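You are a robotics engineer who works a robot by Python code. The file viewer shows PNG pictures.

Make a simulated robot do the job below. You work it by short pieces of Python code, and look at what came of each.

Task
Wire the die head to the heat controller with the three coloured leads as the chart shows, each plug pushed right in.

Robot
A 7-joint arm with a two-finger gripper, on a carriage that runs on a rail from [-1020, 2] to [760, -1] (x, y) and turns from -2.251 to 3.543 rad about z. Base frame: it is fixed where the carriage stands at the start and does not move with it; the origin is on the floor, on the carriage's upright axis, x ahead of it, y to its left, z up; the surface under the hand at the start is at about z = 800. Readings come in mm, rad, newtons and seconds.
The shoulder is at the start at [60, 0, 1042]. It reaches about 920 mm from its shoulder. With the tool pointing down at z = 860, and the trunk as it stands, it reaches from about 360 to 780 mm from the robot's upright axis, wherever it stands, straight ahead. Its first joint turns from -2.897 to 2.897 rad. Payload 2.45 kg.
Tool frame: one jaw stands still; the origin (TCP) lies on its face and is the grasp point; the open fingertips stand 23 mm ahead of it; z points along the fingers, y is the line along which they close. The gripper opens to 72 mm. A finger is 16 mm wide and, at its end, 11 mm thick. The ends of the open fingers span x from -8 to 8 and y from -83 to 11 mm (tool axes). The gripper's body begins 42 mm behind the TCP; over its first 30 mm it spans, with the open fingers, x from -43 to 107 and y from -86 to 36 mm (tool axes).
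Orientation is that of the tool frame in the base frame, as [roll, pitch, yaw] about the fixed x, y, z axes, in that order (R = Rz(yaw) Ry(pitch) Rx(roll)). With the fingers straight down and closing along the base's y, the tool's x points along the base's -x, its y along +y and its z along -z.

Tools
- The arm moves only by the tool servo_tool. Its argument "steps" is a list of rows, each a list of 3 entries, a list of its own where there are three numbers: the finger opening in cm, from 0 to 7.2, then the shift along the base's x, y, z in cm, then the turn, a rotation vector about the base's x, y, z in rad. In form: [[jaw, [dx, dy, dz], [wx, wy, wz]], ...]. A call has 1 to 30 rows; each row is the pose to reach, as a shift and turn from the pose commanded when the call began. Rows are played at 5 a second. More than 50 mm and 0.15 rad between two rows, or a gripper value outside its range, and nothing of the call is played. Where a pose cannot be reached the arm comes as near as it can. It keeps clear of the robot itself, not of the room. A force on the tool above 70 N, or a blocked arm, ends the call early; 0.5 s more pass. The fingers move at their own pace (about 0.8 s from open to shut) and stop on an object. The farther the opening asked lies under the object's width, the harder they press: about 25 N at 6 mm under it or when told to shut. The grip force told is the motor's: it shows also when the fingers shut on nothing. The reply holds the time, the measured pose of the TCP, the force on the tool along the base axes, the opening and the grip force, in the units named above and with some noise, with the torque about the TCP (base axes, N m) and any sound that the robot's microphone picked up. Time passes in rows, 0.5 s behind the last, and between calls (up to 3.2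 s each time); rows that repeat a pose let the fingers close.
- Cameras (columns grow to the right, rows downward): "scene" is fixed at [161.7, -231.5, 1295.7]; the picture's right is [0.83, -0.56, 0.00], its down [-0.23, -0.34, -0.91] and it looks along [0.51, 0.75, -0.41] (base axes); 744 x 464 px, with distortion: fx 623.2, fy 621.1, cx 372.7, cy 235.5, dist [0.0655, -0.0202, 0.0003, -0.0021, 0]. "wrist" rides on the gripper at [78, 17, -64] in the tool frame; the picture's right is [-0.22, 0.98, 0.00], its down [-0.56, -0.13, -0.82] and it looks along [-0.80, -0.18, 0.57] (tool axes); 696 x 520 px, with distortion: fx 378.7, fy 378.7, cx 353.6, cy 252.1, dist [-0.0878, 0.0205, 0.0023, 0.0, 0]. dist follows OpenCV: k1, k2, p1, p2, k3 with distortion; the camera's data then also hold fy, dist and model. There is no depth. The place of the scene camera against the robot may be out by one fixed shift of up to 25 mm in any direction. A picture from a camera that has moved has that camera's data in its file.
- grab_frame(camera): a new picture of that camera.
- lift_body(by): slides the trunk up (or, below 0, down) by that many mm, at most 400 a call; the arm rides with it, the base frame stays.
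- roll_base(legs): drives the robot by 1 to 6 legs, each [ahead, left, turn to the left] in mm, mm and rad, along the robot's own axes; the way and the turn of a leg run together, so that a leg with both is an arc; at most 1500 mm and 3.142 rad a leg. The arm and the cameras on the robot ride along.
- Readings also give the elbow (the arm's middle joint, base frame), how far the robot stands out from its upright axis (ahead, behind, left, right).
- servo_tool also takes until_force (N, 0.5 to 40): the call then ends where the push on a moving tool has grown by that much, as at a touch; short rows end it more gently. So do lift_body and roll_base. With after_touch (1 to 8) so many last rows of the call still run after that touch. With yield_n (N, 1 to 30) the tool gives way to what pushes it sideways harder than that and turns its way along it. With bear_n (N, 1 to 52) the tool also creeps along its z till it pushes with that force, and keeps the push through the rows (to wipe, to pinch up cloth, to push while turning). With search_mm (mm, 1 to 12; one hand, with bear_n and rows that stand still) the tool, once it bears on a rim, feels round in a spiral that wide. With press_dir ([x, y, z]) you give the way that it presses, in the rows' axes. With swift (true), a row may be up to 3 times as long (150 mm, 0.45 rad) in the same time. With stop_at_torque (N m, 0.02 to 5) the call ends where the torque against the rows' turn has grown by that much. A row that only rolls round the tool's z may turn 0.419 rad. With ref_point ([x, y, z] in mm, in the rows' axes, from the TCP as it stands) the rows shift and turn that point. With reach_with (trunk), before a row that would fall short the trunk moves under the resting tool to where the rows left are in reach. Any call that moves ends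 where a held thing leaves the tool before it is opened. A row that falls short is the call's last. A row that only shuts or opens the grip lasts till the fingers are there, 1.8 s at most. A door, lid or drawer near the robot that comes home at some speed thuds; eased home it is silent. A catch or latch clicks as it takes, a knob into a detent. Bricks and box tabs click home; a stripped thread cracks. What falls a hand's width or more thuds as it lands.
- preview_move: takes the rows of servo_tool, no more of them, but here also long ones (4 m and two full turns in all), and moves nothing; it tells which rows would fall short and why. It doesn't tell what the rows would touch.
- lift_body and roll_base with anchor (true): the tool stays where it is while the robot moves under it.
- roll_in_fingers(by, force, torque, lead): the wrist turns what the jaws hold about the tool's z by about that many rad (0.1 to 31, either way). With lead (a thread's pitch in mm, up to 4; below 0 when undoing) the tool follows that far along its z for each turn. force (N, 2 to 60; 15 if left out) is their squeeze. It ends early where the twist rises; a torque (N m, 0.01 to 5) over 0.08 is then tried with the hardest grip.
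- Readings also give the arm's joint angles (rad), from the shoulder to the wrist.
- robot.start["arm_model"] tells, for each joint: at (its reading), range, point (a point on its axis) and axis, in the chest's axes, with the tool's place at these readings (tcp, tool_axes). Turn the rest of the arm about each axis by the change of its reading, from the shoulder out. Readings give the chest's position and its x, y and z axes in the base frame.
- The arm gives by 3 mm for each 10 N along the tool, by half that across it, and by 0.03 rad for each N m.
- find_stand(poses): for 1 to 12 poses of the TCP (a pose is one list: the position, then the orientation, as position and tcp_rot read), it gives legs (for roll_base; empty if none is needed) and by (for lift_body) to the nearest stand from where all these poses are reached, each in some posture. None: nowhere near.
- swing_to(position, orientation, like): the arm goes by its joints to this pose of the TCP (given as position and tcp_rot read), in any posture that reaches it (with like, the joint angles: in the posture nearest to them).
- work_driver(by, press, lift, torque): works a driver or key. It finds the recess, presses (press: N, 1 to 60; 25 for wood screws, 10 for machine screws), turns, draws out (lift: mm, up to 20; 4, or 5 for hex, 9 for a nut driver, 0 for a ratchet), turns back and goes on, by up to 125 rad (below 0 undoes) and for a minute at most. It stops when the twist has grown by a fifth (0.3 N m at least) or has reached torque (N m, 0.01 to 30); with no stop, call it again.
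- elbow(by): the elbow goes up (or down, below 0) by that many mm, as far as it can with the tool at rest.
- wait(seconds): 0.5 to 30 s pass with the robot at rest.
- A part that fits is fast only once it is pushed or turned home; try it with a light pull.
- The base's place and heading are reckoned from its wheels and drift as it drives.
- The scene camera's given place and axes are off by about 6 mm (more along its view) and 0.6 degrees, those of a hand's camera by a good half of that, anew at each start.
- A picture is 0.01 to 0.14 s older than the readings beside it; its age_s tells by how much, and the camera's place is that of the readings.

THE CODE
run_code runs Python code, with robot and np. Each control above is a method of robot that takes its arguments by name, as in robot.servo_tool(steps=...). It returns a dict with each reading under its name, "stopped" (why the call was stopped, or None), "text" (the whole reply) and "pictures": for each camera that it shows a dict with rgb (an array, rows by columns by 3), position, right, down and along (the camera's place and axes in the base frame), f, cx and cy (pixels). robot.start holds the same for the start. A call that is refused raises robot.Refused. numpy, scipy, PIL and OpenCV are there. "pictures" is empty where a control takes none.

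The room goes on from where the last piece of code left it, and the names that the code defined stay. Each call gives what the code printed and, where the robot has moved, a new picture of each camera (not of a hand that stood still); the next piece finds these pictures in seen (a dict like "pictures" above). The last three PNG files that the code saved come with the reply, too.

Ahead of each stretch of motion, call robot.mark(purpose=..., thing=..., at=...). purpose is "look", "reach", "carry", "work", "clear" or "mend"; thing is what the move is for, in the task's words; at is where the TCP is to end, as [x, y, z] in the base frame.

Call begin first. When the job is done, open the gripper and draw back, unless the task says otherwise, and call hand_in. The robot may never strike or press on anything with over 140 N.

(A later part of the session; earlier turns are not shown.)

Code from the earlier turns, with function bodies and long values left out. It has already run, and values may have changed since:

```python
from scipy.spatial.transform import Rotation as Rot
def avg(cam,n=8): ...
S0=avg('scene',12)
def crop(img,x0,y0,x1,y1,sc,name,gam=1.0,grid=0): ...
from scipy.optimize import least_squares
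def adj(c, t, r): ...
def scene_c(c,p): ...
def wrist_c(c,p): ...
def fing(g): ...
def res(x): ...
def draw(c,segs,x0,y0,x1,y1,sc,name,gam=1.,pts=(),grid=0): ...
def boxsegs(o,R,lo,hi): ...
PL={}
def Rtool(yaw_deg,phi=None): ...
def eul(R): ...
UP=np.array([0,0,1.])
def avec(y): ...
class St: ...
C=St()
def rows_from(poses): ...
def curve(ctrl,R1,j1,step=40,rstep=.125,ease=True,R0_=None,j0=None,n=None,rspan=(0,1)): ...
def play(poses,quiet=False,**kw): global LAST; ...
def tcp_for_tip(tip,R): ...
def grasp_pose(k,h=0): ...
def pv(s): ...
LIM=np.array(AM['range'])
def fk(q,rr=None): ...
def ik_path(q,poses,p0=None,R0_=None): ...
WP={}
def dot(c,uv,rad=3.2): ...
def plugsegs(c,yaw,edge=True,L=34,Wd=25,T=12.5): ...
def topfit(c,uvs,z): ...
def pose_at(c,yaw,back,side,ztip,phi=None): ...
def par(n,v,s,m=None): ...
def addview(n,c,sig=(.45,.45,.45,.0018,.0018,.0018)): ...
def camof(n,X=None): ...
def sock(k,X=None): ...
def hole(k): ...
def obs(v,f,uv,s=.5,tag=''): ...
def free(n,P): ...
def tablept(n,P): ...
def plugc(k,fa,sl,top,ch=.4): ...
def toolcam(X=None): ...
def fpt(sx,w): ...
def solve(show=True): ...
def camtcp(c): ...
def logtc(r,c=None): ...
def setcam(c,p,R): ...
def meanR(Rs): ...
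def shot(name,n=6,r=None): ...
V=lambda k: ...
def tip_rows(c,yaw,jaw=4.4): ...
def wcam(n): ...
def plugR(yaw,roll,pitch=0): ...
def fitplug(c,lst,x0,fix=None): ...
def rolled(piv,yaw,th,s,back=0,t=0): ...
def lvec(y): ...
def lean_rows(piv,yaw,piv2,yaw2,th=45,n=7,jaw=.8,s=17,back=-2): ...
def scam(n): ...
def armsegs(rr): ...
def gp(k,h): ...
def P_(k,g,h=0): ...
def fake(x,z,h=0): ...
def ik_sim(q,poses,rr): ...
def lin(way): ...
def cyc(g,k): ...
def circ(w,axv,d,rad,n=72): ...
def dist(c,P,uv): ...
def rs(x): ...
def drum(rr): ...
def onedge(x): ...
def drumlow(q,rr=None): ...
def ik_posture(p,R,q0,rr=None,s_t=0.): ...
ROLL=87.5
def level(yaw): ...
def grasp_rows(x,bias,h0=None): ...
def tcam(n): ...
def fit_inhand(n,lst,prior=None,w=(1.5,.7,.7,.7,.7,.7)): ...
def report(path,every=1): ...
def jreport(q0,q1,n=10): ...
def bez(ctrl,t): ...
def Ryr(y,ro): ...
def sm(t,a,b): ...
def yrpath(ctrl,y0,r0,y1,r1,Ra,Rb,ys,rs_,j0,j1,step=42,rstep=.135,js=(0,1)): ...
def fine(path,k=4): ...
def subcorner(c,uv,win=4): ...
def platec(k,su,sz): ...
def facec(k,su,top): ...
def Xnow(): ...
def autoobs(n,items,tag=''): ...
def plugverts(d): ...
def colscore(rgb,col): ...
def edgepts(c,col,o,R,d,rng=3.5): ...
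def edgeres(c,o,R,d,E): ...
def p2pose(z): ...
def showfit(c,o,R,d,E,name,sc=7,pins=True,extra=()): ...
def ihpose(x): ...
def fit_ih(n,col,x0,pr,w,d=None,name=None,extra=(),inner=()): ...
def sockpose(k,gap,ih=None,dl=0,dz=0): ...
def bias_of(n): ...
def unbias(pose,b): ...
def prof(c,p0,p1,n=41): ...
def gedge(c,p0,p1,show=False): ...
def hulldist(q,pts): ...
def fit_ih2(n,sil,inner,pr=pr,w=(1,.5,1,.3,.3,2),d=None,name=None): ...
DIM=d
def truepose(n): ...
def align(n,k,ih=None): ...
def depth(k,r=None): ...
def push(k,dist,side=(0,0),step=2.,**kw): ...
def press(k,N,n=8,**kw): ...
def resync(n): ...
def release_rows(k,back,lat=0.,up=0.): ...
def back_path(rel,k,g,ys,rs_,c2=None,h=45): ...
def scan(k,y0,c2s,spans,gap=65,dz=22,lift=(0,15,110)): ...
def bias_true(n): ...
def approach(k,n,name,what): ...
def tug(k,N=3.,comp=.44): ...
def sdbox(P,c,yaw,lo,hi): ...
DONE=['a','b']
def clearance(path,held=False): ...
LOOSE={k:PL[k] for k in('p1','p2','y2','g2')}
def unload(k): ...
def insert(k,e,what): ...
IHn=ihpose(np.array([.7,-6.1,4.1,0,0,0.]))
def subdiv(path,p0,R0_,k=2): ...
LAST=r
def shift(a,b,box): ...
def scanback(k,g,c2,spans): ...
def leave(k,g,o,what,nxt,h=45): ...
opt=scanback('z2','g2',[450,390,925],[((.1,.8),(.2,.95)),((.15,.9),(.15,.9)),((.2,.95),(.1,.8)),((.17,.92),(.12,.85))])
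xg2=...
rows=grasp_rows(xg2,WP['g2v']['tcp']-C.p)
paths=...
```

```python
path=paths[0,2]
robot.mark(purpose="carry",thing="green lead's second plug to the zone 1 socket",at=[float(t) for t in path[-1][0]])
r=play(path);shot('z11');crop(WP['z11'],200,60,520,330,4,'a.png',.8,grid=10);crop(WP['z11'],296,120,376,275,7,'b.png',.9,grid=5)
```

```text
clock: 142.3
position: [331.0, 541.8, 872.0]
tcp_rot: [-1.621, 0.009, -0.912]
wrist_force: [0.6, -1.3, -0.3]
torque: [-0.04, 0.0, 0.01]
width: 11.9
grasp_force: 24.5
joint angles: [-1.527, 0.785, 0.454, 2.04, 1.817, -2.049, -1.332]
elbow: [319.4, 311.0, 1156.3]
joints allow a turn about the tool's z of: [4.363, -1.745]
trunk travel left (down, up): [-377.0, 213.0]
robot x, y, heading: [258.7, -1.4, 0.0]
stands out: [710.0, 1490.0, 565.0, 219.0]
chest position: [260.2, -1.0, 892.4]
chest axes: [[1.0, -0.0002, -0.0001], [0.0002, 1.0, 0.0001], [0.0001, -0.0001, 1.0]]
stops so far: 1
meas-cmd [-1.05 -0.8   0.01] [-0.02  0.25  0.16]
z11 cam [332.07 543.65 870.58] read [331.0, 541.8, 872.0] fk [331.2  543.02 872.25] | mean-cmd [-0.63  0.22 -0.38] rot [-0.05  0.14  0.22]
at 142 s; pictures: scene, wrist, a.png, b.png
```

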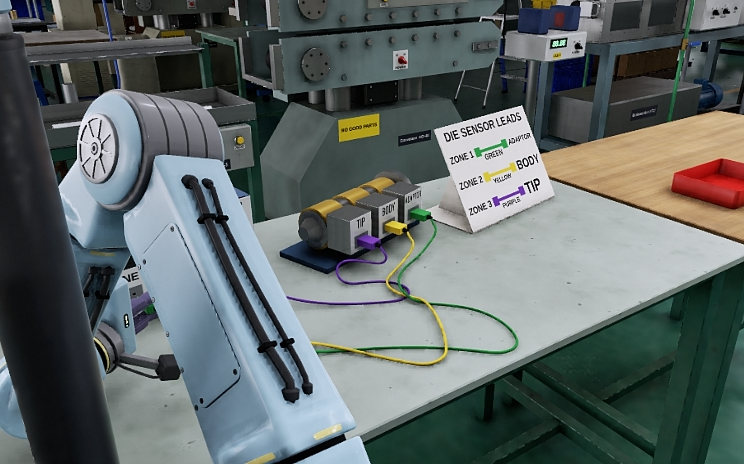

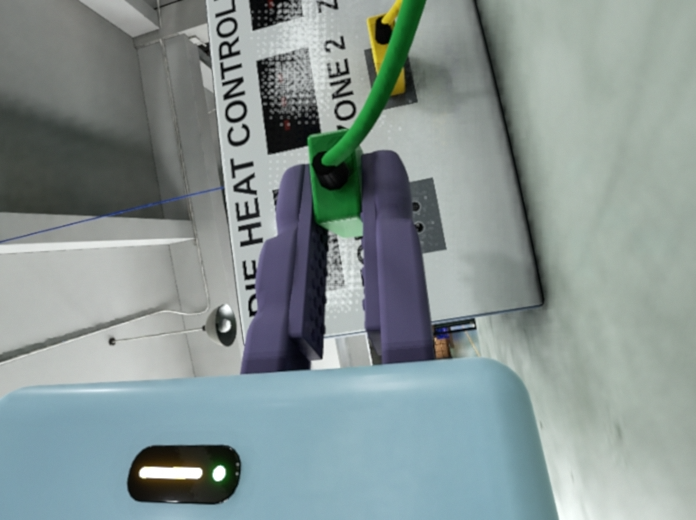

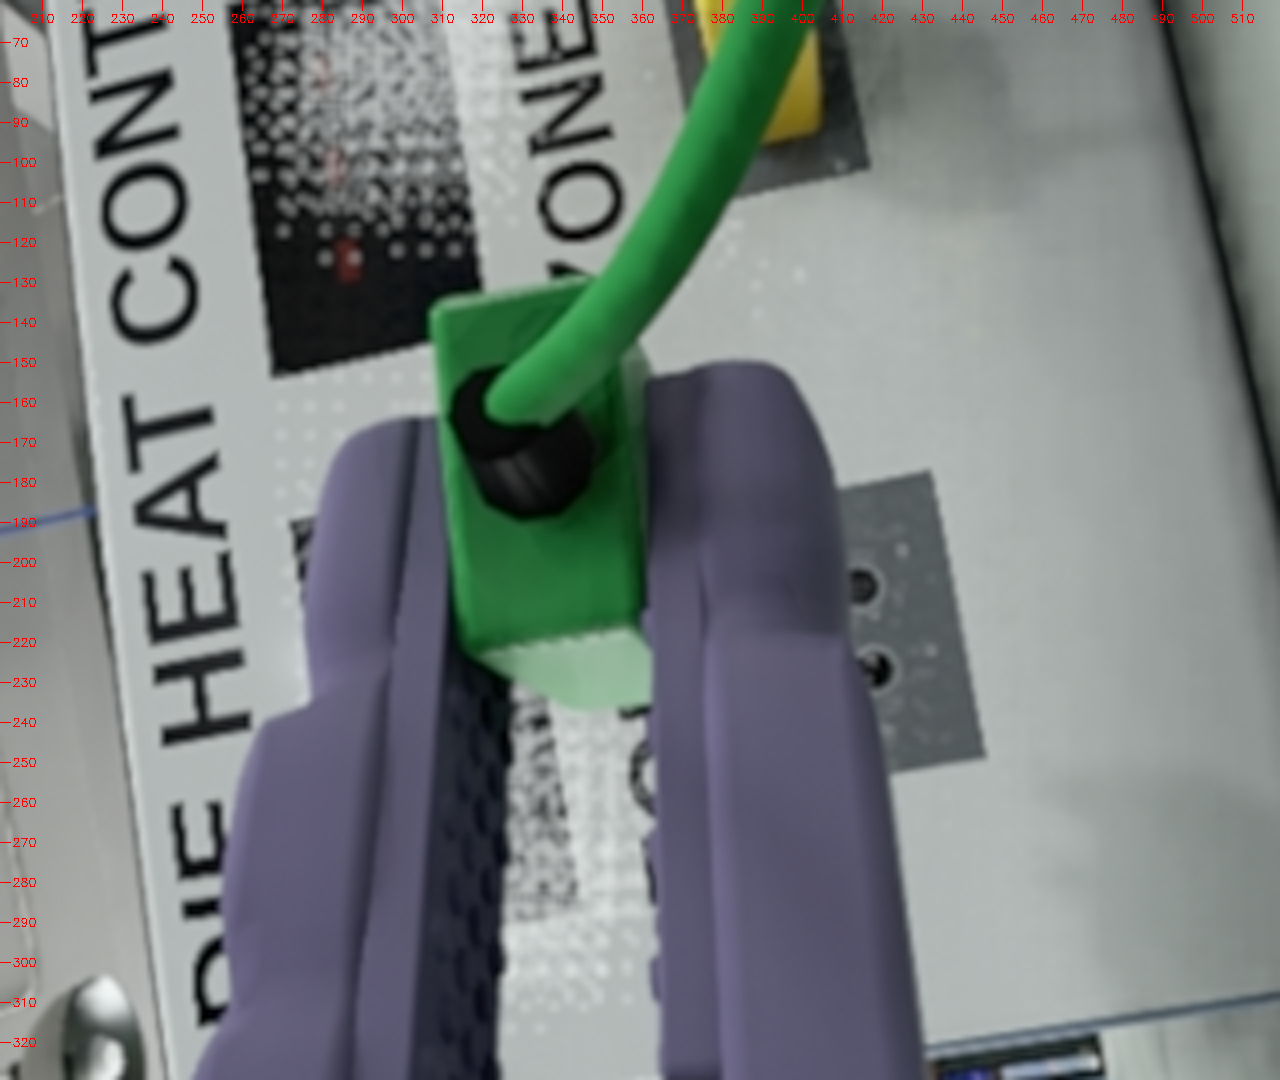

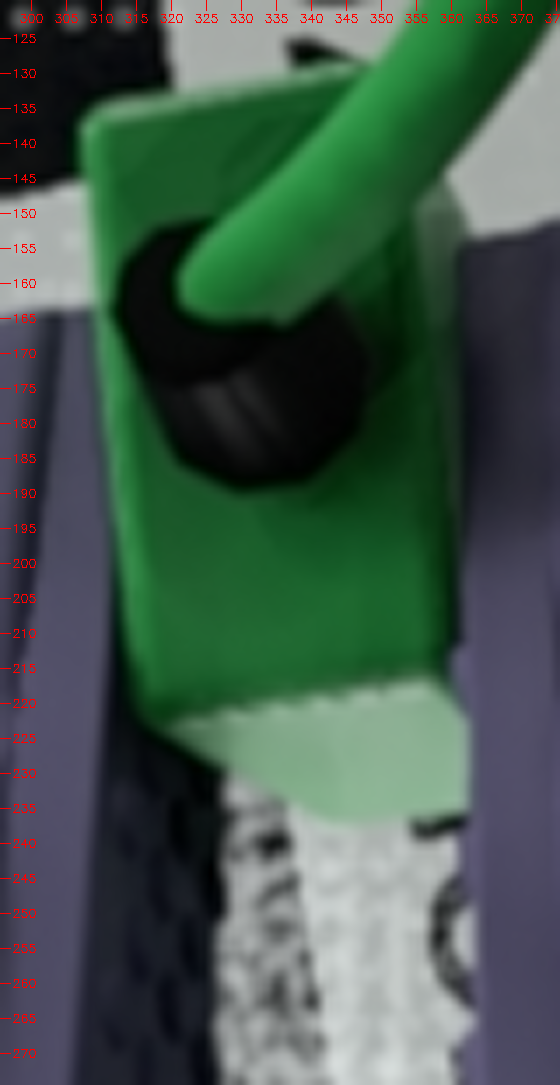

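```python
addview('z11',WP['z11'],(1.2,1.2,1.,.002,.002,.003))
autoobs('z11',[('p','z1',1,-1,(432.5,177)),('p','z1',-1,-1,(446,248.7)),('p','z2',-1,-1,(417,101.5))])
obs('z11',hole('z1b'),(414.6,205.7),.5,'h');obs('z11',hole('z1a'),(418.5,227),.6,'h')
solve(False);print(V('ctl'),V('v_z11'))
xi=fit_ih2('z11',[(350,236.7),(357,235.9),(318,133.2),(342,128.7),(308,150),(313,205),(330,230),(338,234.8),(360.5,146.5)],[(330,220.8),(350,217.5)],pr=np.array([1.,-5.95,4,0,0,0]))
IH=ihpose(xi)
approach('z1','z11','z12',"green lead's second plug to the zone 1 socket")
```

```text
z11 ('p', 'z1', 1, -1) pred [432.73 178.99] meas [432.18 177.05]
z11 ('p', 'z1', -1, -1) pred [446.4  250.86] meas [446.2  248.86]
z11 ('p', 'z2', -1, -1) pred [417.78 103.81] meas [417.23 101.78]
S rms 0.36 
v1 rms 0.4 [("('p', 't')", (np.float64(0.9), np.float64(-1.2)))]
v2 rms 0.29 
W0 rms 0.38 
T rms 0.24 
v3 rms 0.04 
v4 rms 0.27 
v5 rms 0.21 
a1 rms 0.74 
a2 rms 0.67 
b1 rms 0.27 
b2 rms 0.27 
t1 rms 0.35 
t2 rms 0.12 
p2v rms 0.12 
z31 rms 0.14 
z32 rms 0.1 
z21 rms 0.1 
z22 rms 0.35 
z11 rms 0.16 
[415.01 649.21 854.68   7.62  80.11] [-0.72  0.15 -0.02 -0.    0.    0.  ]
z11 in hand [ 1.24 -6.07  3.85 -0.05  0.34 -0.44] res [-0.37 -0.25 -0.29 -0.24  0.05  0.09  0.47  0.58  0.78 -0.15 -0.51]
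   pin tips px [360.88 195.76] [363.91 223.22]
bias [-1.43  0.38 -0.41]
body face from panel (along,left,up) [-17.5   -0.09   1.78] force (along,left,up) [ 0.54  0.23 -0.3 ] torque [0.01, 0.0, 0.02] | stopped: None width 11.9 25.2
z12 cam [327.27 588.76 851.11] read [325.6, 589.2, 851.6] fk [326.25 589.02 851.  ] | mean-cmd [-0.95  1.74  0.85] rot [ 0.22 -0.03  0.47]
drum (np.float64(811.6097123148973), np.float64(0.15268971180231736))
at 145 s; pictures: scene, wrist, a.png
```

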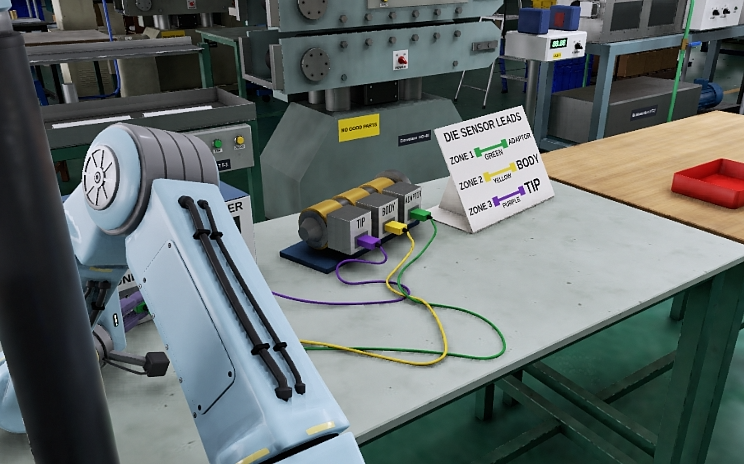

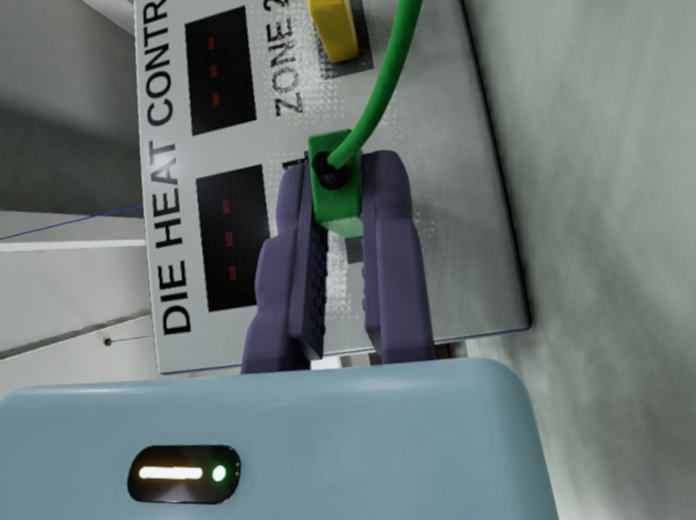

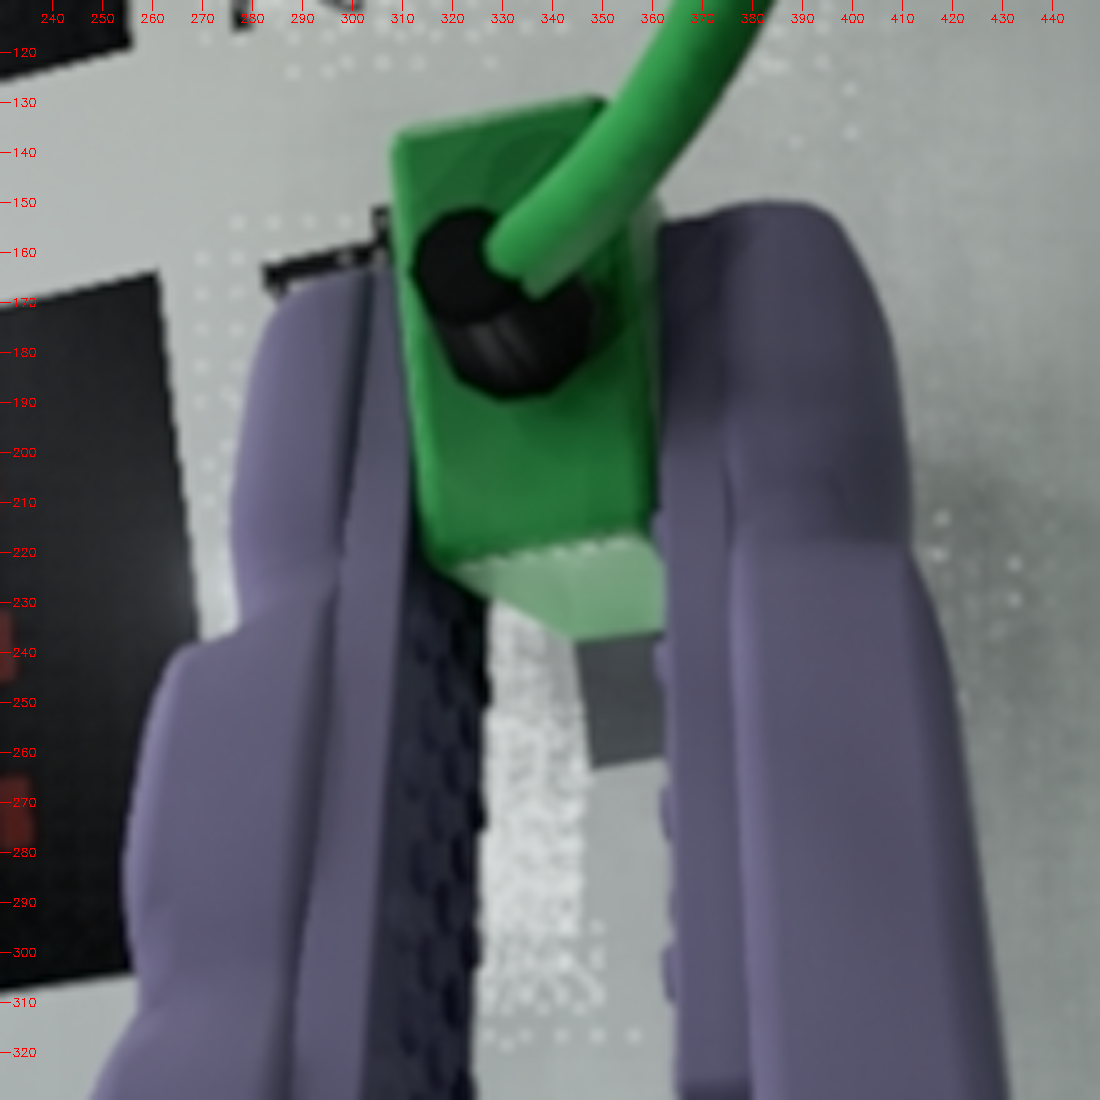

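```python
addview('z12',WP['z12'],(1.,1.,.8,.002,.002,.003))
obs('z12',platec('z1',-1,1),(347.9,263.6),.5,'p')
autoobs('z12',[('p','z2',-1,-1)])
solve(False);print(V('ctl'),V('v_z12'));e=align('z12','z1')
if np.abs(e[1:]).max()<2.5:
    r=insert('z1',e,"green plug into the zone 1 socket");shot('z13');crop(WP['z13'],230,110,450,330,5,'a.png',.8,grid=10)
```

```text
z12 ('p', 'z2', -1, -1) pred [372.64  67.47] meas [373.43  68.22]
S rms 0.36 
v1 rms 0.4 [("('p', 't')", (np.float64(0.9), np.float64(-1.2)))]
v2 rms 0.29 
W0 rms 0.39 
T rms 0.25 
v3 rms 0.04 
v4 rms 0.28 
v5 rms 0.21 
a1 rms 0.73 
a2 rms 0.67 
b1 rms 0.26 
b2 rms 0.27 
t1 rms 0.34 
t2 rms 0.12 
p2v rms 0.12 
z31 rms 0.14 
z32 rms 0.09 
z21 rms 0.11 
z22 rms 0.38 
z11 rms 0.16 
z12 rms 0.2 
[414.94 649.31 854.65   7.6   80.16] [ 0.22 -0.16  0.35  0.    0.    0.  ]
pin tip minus hole (along, left, up): [-4.02 -0.82  2.12] [-3.99 -0.79  1.66] axis off (left, up) deg [ 0.22 -0.73]
body face from panel (along,left,up) [-9.25 -0.72  0.44] force (along,left,up) [-6.62 -1.94  2.  ] torque [0.12, -0.06, -0.09] | stopped: None width 11.9 25.1
body face from panel (along,left,up) [-9.25 -0.72  0.44] force (along,left,up) [-6.62 -1.94  2.  ] torque [0.12, -0.06, -0.09] | stopped: None width 11.9 25.1
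body face from panel (along,left,up) [ 0.82 -0.42  0.68] force (along,left,up) [-22.14  -1.89   0.1 ] torque [0.21, -0.13, -0.17] | stopped: None width 11.9 24.5
    heard: snap
z13 cam [323.58 608.16 848.54] read [323.3, 607.1, 850.1] fk [323.02 608.2  850.12] | mean-cmd [ 0.    0.72 -0.51] rot [-0.09 -0.05  0.05]
at 150 s; pictures: scene, wrist, a.png
```

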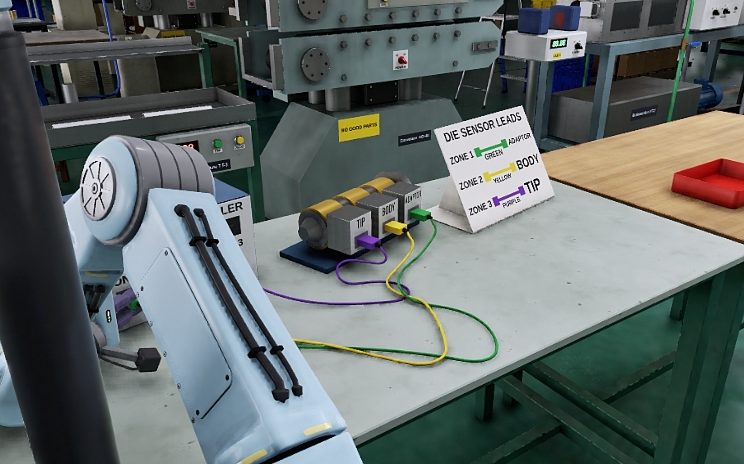

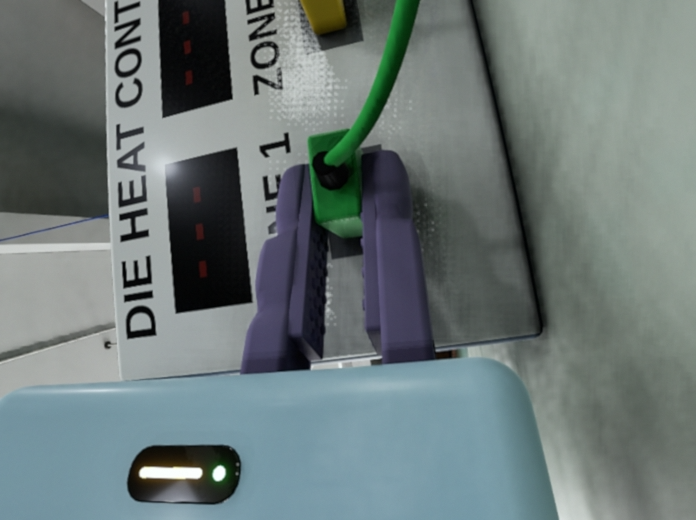

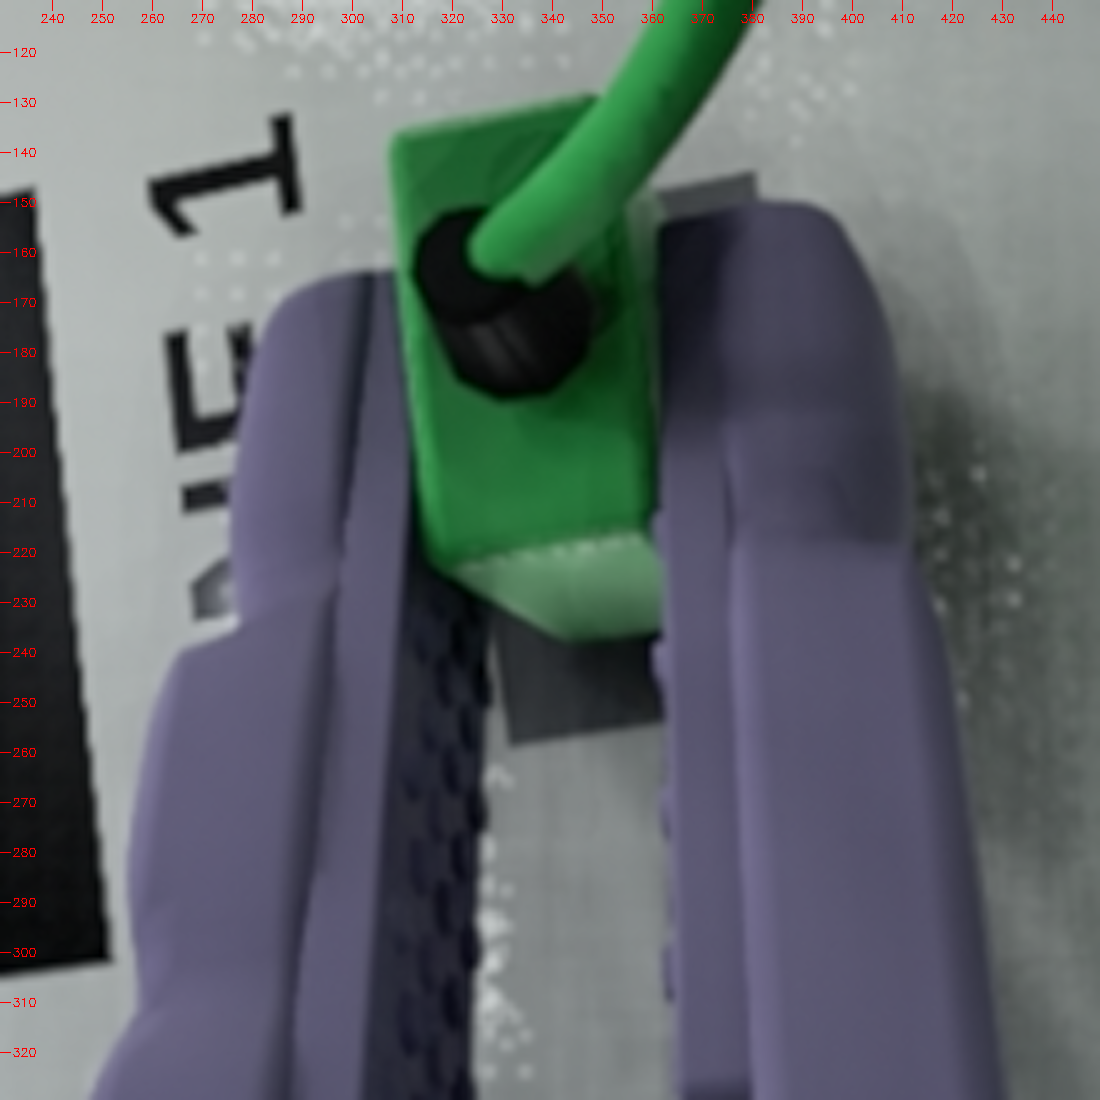

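```python
r=tug('z1',3,.32);DONE.append('z1');Sdie=avg('scene',8)
rel=release_rows('z1',*unload('z1'));qn=np.array(LAST['joint angles'])
def final_path(p0,R0_,ys,rs_):
    Rf=Rtool(100,np.radians(16));pf=np.array([585,455,960.])
    return yrpath([p0,p0-R0_[:,2]*25+UP*85,[450,470,960],pf],sock('z1')[1],ROLL,100,0,R0_,Rf,ys,rs_,3.,7.2,js=(.25,1))
for rs_ in[(.15,1),(.25,1),(.1,.85)]:
    fp=final_path(rel[-1][0],rel[-1][1],(0,1),rs_);qs=np.array(ik_path(qn,fine(rel+fp,3)))
    print(len(fp),qs[-1],(np.abs(np.diff(qs,axis=0)).max()*3).round(2),fk(qs[-1])[2][3].round(0),clearance(fp),pv(rel+fp))
```

```text
pull 8.046168111420526 [1.23, 4.61, 1.36]
body face from panel (along,left,up) [ 1.03 -0.93  0.85] force (along,left,up) [ 4.81 -1.75  0.9 ] torque [0.09, -0.19, 0.01] | stopped: None width 11.9 25.0
14 [-0.17  0.74  1.34  1.69  2.76 -1.23 -2.91] 0.19 [ 592.   83. 1187.] {'ctl': 27, 'die': 126, 'plug a': 259, 'plug b': 186, 'plug t': 125, 'plug z3': 127, 'plug z2': 78, 'plug z1': 5, 'table': 32} every row is in reach
15 [-0.18  0.72  1.3   1.69  2.79 -1.2  -2.95] 0.19 [ 585.   85. 1193.] {'ctl': 27, 'die': 126, 'plug a': 259, 'plug b': 186, 'plug t': 125, 'plug z3': 127, 'plug z2': 77, 'plug z1': 5, 'table': 32} every row is in reach
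15 [-0.15  0.79  1.4   1.69  2.72 -1.28 -2.85] 0.16 [ 605.   82. 1175.] {'ctl': 27, 'die': 126, 'plug a': 259, 'plug b': 186, 'plug t': 125, 'plug z3': 121, 'plug z2': 79, 'plug z1': 5, 'table': 32} every row is in reach
at 151 s; pictures: scene, wrist
```

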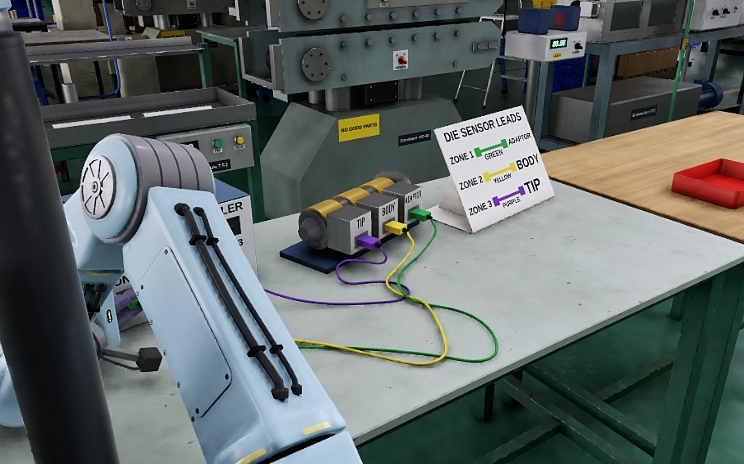

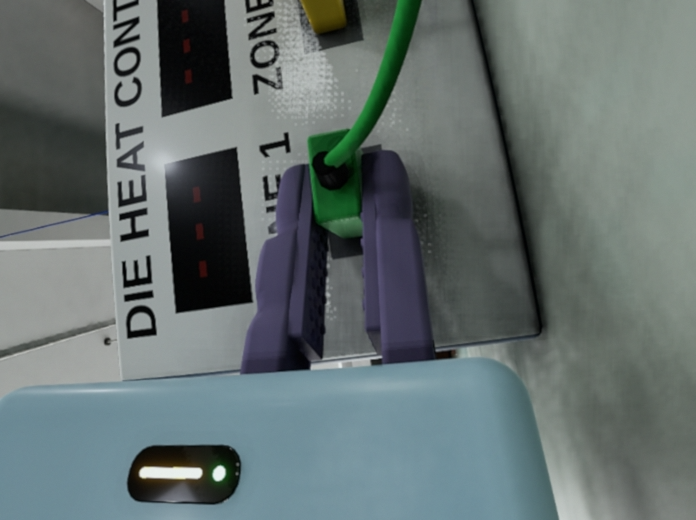

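```python
def final_path(p0,R0_,pf,yaw,ro):
    Rf=Rot.from_rotvec(-avec(yaw)*np.radians(ro)).as_matrix()@Rtool(yaw,np.radians(20))
    return yrpath([p0,p0-R0_[:,2]*25+UP*85,[430,470,960],pf],sock('z1')[1],ROLL,yaw,ro,R0_,Rf,(0,1),(.1,.9),3.,7.2,js=(.25,1))
best=None
for pf,yaw,ro in[([560,455,965.],97,20),([560,455,965.],97,0),([540,455,965.],90,10),([560,455,965.],105,30)]:
    fp=final_path(rel[-1][0],rel[-1][1],np.array(pf),yaw,ro);qs=np.array(ik_path(qn,fine(rel+fp,3)))
    mg=np.minimum(qs-LIM[:,0],LIM[:,1]-qs).min();print(pf,yaw,ro,qs[-1],'margin %.2f'%mg,fk(qs[-1])[2][3].round(0),clearance(fp[1:]))
    if best is None and mg>.25: best=(np.array(pf),yaw,ro)
print(best)
if best is not None and pv(rel+final_path(rel[-1][0],rel[-1][1],*best)).startswith('every'):
    fp=final_path(rel[-1][0],rel[-1][1],*best)
    robot.mark(purpose="clear",thing="green plug in the zone 1 socket",at=[float(t) for t in best[0]])
    r=play(rel+fp);shot('end');Se=avg('scene',10)
    crop(Se,70,190,320,350,5.5,'a.png');crop(WP['end'],0,0,696,380,2,'b.png',.8);crop(Sdie,300,160,480,310,7,'c.png')
```

```text
[560, 455, 965.0] 97 20 [-0.21  0.53  1.25  1.91  2.37 -0.93 -2.7 ] margin 0.31 [ 524.   80. 1239.] {'ctl': 38, 'die': 146, 'plug a': 290, 'plug b': 221, 'plug t': 161, 'plug z3': 134, 'plug z2': 82, 'plug z1': 15, 'table': 56}
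[560, 455, 965.0] 97 0 [-0.12  0.75  1.44  1.78  2.66 -1.15 -2.77] margin 0.20 [ 595.   72. 1187.] {'ctl': 36, 'die': 137, 'plug a': 281, 'plug b': 208, 'plug t': 143, 'plug z3': 129, 'plug z2': 82, 'plug z1': 12, 'table': 53}
[540, 455, 965.0] 90 10 [-0.2   0.57  1.31  1.88  2.52 -1.01 -2.59] margin 0.34 [ 537.   82. 1230.] {'ctl': 37, 'die': 152, 'plug a': 304, 'plug b': 231, 'plug t': 166, 'plug z3': 137, 'plug z2': 83, 'plug z1': 13, 'table': 54}
[560, 455, 965.0] 105 30 [-0.24  0.45  1.17  1.99  2.15 -0.77 -2.74] margin 0.26 [ 497.   78. 1253.] {'ctl': 40, 'die': 145, 'plug a': 297, 'plug b': 228, 'plug t': 170, 'plug z3': 135, 'plug z2': 81, 'plug z1': 18, 'table': 58}
(array([560., 455., 965.]), 97, 20)
clock: 154.3
position: [559.1, 454.9, 962.8]
tcp_rot: [-2.778, 0.331, -1.319]
wrist_force: [-0.7, 0.7, -0.5]
torque: [-0.01, 0.03, -0.01]
width: 69.8
grasp_force: 0.1
joint angles: [-0.202, 0.539, 1.264, 1.911, 2.365, -0.934, -2.7]
elbow: [525.4, 82.4, 1236.7]
joints allow a turn about the tool's z of: [6.109, -1.396]
trunk travel left (down, up): [-377.0, 213.0]
robot x, y, heading: [258.6, -1.4, 0.0]
stands out: [710.0, 1490.0, 481.0, 219.0]
chest position: [260.6, -0.2, 893.9]
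chest axes: [[1.0, -0.0001, 0.0], [0.0001, 1.0, -0.0001], [0.0, 0.0001, 1.0]]
stops so far: 1
meas-cmd [-0.9 -0.1 -2.2] [0.13 0.37 0.44]
end cam [558.71 454.81 962.26] read [559.1, 454.9, 962.8] fk [559.55 455.29 964.5 ] | mean-cmd [-0.88  0.   -1.81] rot [0.12 0.35 0.5 ]
at 154 s; pictures: scene, wrist, a.png, b.png, c.png
```

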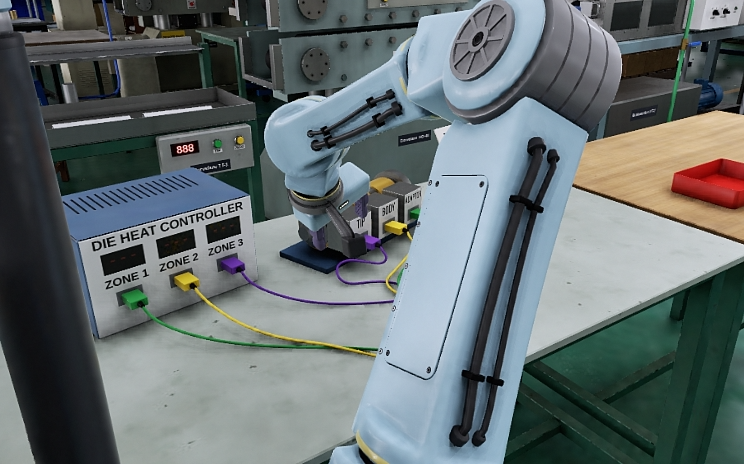

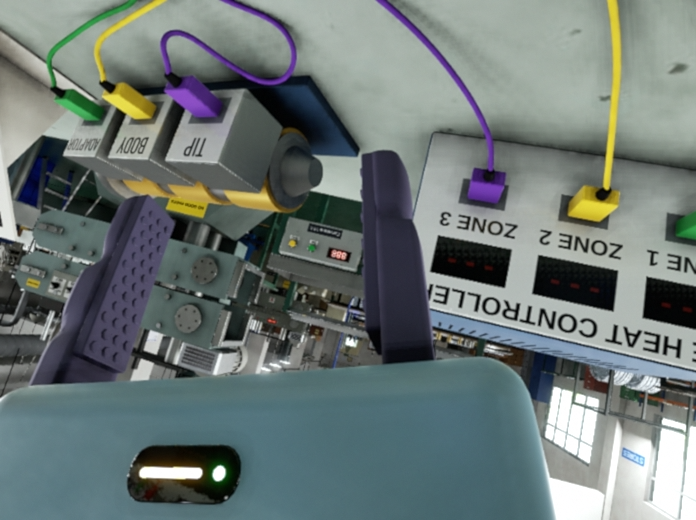

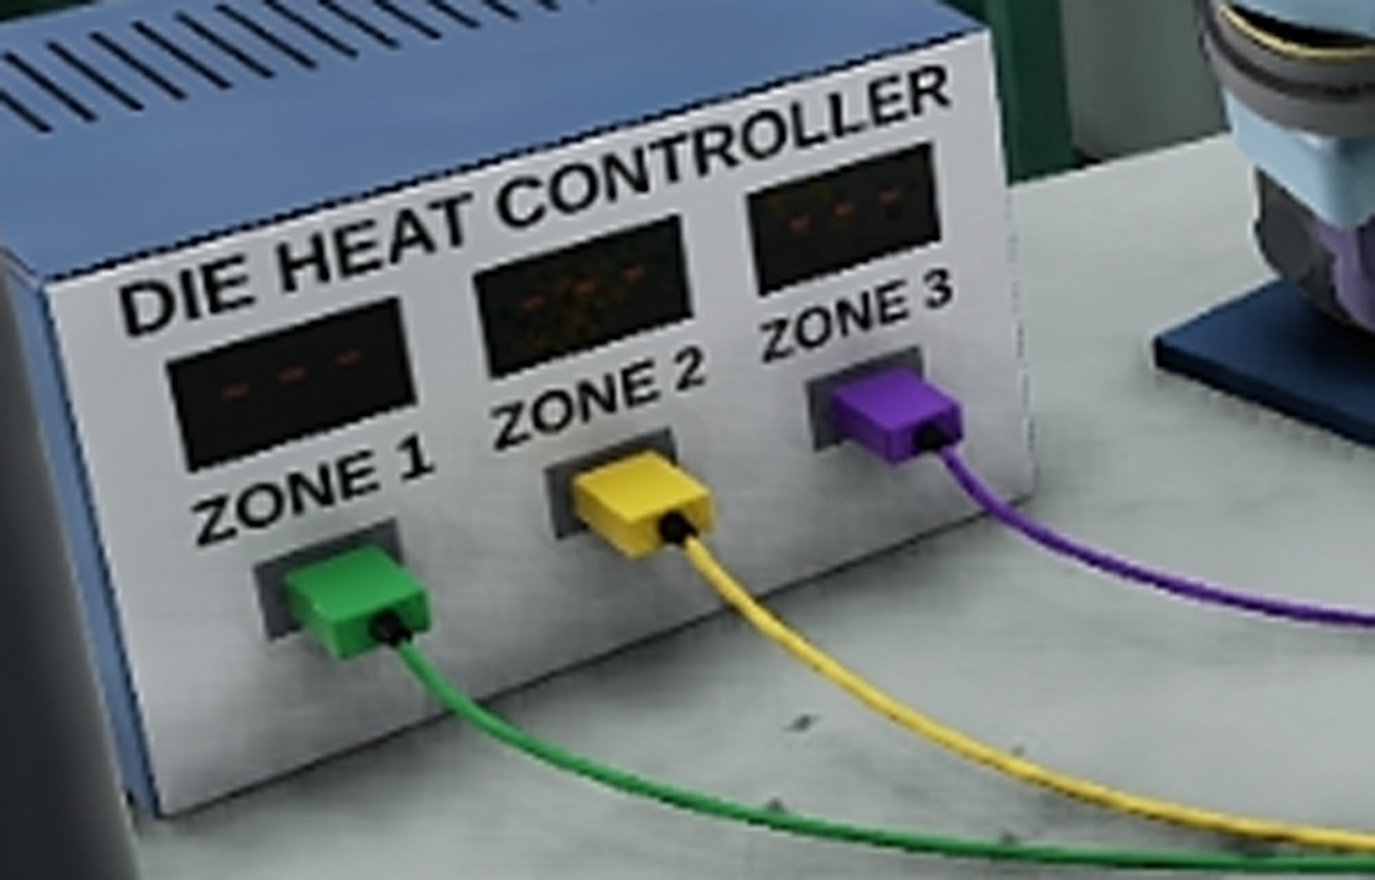

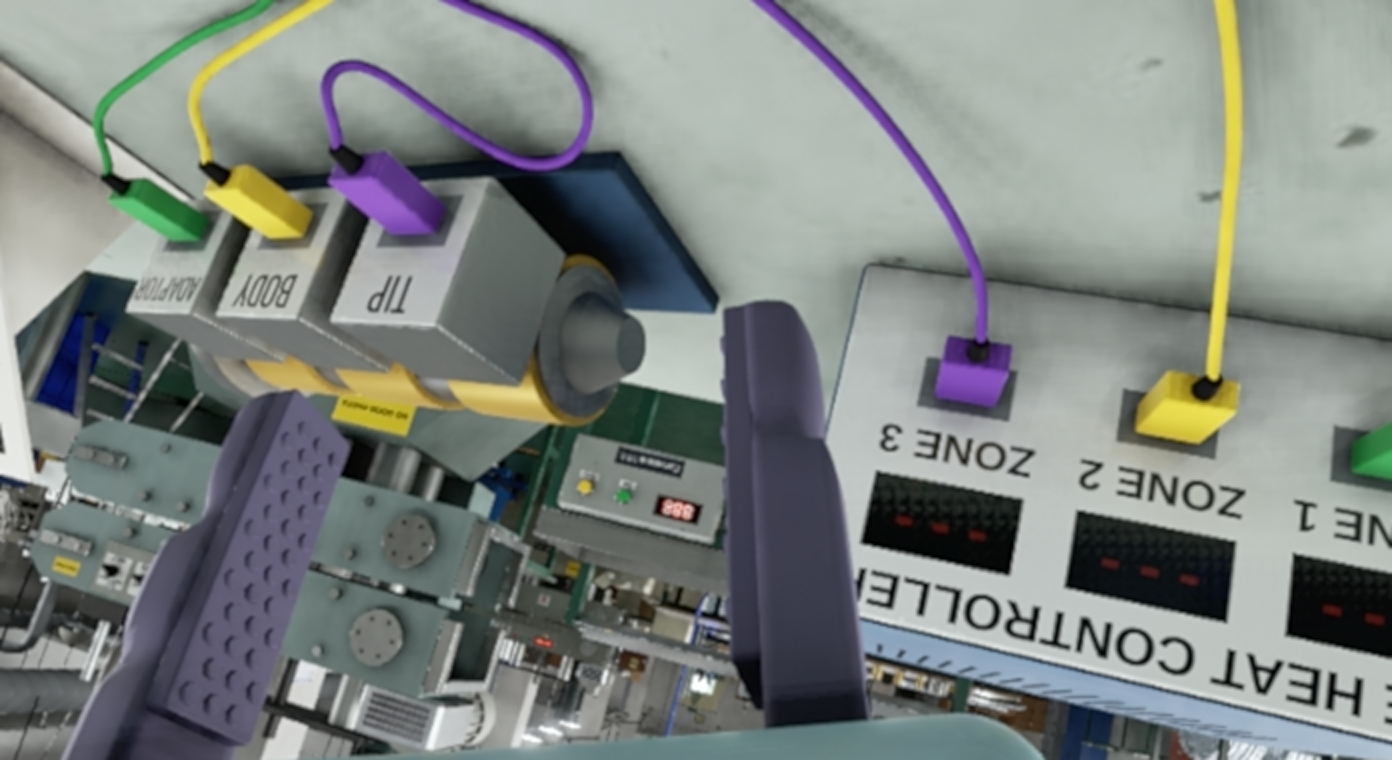

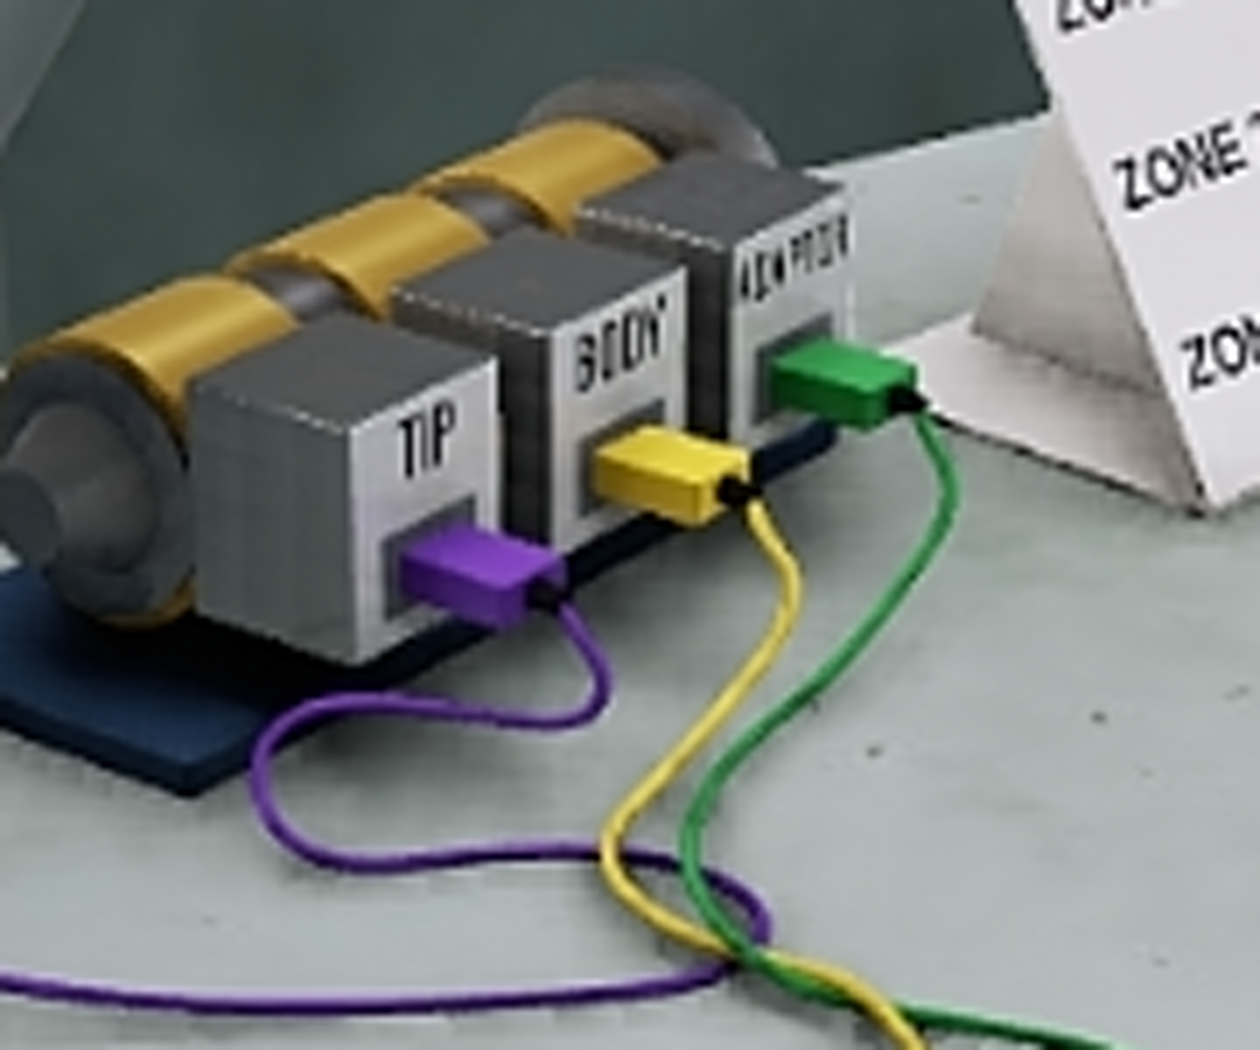

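```python
addview('end',WP['end'],(1.2,1.2,1.,.003,.003,.003))
autoobs('end',[('p','z3',1,1),('p','z3',-1,1),('p','z2',1,1),('p','z2',-1,1),('p','t',-1,1),('p','t',1,1)])
solve(False)
def gap(c,k,col):
    s0,y=sock(k);R=Rot.from_rotvec(-avec(y)*np.pi/2).as_matrix()@plugR(y,0);g=np.array([0.,0,0])
    o=lambda g:s0-avec(y)*(DIM[0]/2+g[0])+lvec(y)*g[1]+UP*g[2]
    for it in range(3):
        E=edgepts(c,col,o(g),R,DIM,rng=2.5)
        if len(E)<8: return None
        g=least_squares(lambda g:np.r_[edgeres(c,o(g),R,DIM,E)/.5,g[1:]/.2],g,loss='cauchy').x
    return g.round(2),len(E)
ce=camof('end')
for k,col in[('a','g'),('b','y'),('t','p'),('z3','p'),('z2','y'),('z1','g')]:
    print(k,'hand cam',gap(ce,k,col) if k!='z1' else None,'scene',gap(scene_c(Se if k[0]=='z' else Sdie,V('ps')),k,col))
print('controller',shift(S0,Se,(100,190,240,245)),'die',shift(S0,Sdie,(305,175,420,222)),'chart',shift(S0,Sdie,(445,115,545,215)))
```

```text
end ('p', 'z3', 1, 1) pred [458.11 203.09] meas [457.98 202.43]
end ('p', 'z3', -1, 1) pred [504.25 211.22] meas [503.71 210.41]
end ('p', 'z2', 1, 1) pred [557.84 220.9 ] meas [557.76 220.25]
end ('p', 'z2', -1, 1) pred [607.67 230.12] meas [606.94 229.37]
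end ('p', 't', -1, 1) pred [221.76 123.06] meas [221.45 122.42]
end ('p', 't', 1, 1) pred [187.67 123.4 ] meas [187.64 122.98]
S rms 0.36 
v1 rms 0.4 [("('p', 't')", (np.float64(0.9), np.float64(-1.2)))]
v2 rms 0.29 
W0 rms 0.39 
T rms 0.25 
v3 rms 0.04 
v4 rms 0.28 
v5 rms 0.21 
a1 rms 0.73 
a2 rms 0.67 
b1 rms 0.26 
b2 rms 0.27 
t1 rms 0.34 
t2 rms 0.12 
p2v rms 0.12 
z31 rms 0.13 
z32 rms 0.09 
z21 rms 0.1 
z22 rms 0.38 
z11 rms 0.17 
z12 rms 0.19 
end rms 0.15 
a hand cam (array([-1.1 , -0.02,  0.09]), 47) scene None
b hand cam (array([-0.6 , -0.05,  0.22]), 40) scene None
t hand cam (array([-0.58,  0.  , -0.03]), 46) scene (array([-7.7 ,  0.03, -0.05]), 16)
z3 hand cam (array([-1.29,  0.03, -0.05]), 42) scene (array([-10.62,   0.03,  -0.03]), 17)
z2 hand cam (array([-1.23,  0.04,  0.  ]), 47) scene (array([-0.57,  0.02, -0.02]), 17)
z1 hand cam None scene (array([-2.29, -0.04,  0.03]), 21)
controller [-0.01  0.  ] die [-0.06 -0.08] chart [-0.    0.02]
at 154 s; pictures: none, as the robot has not moved
```

Request:
hand_in()

```text
Handed in.
```

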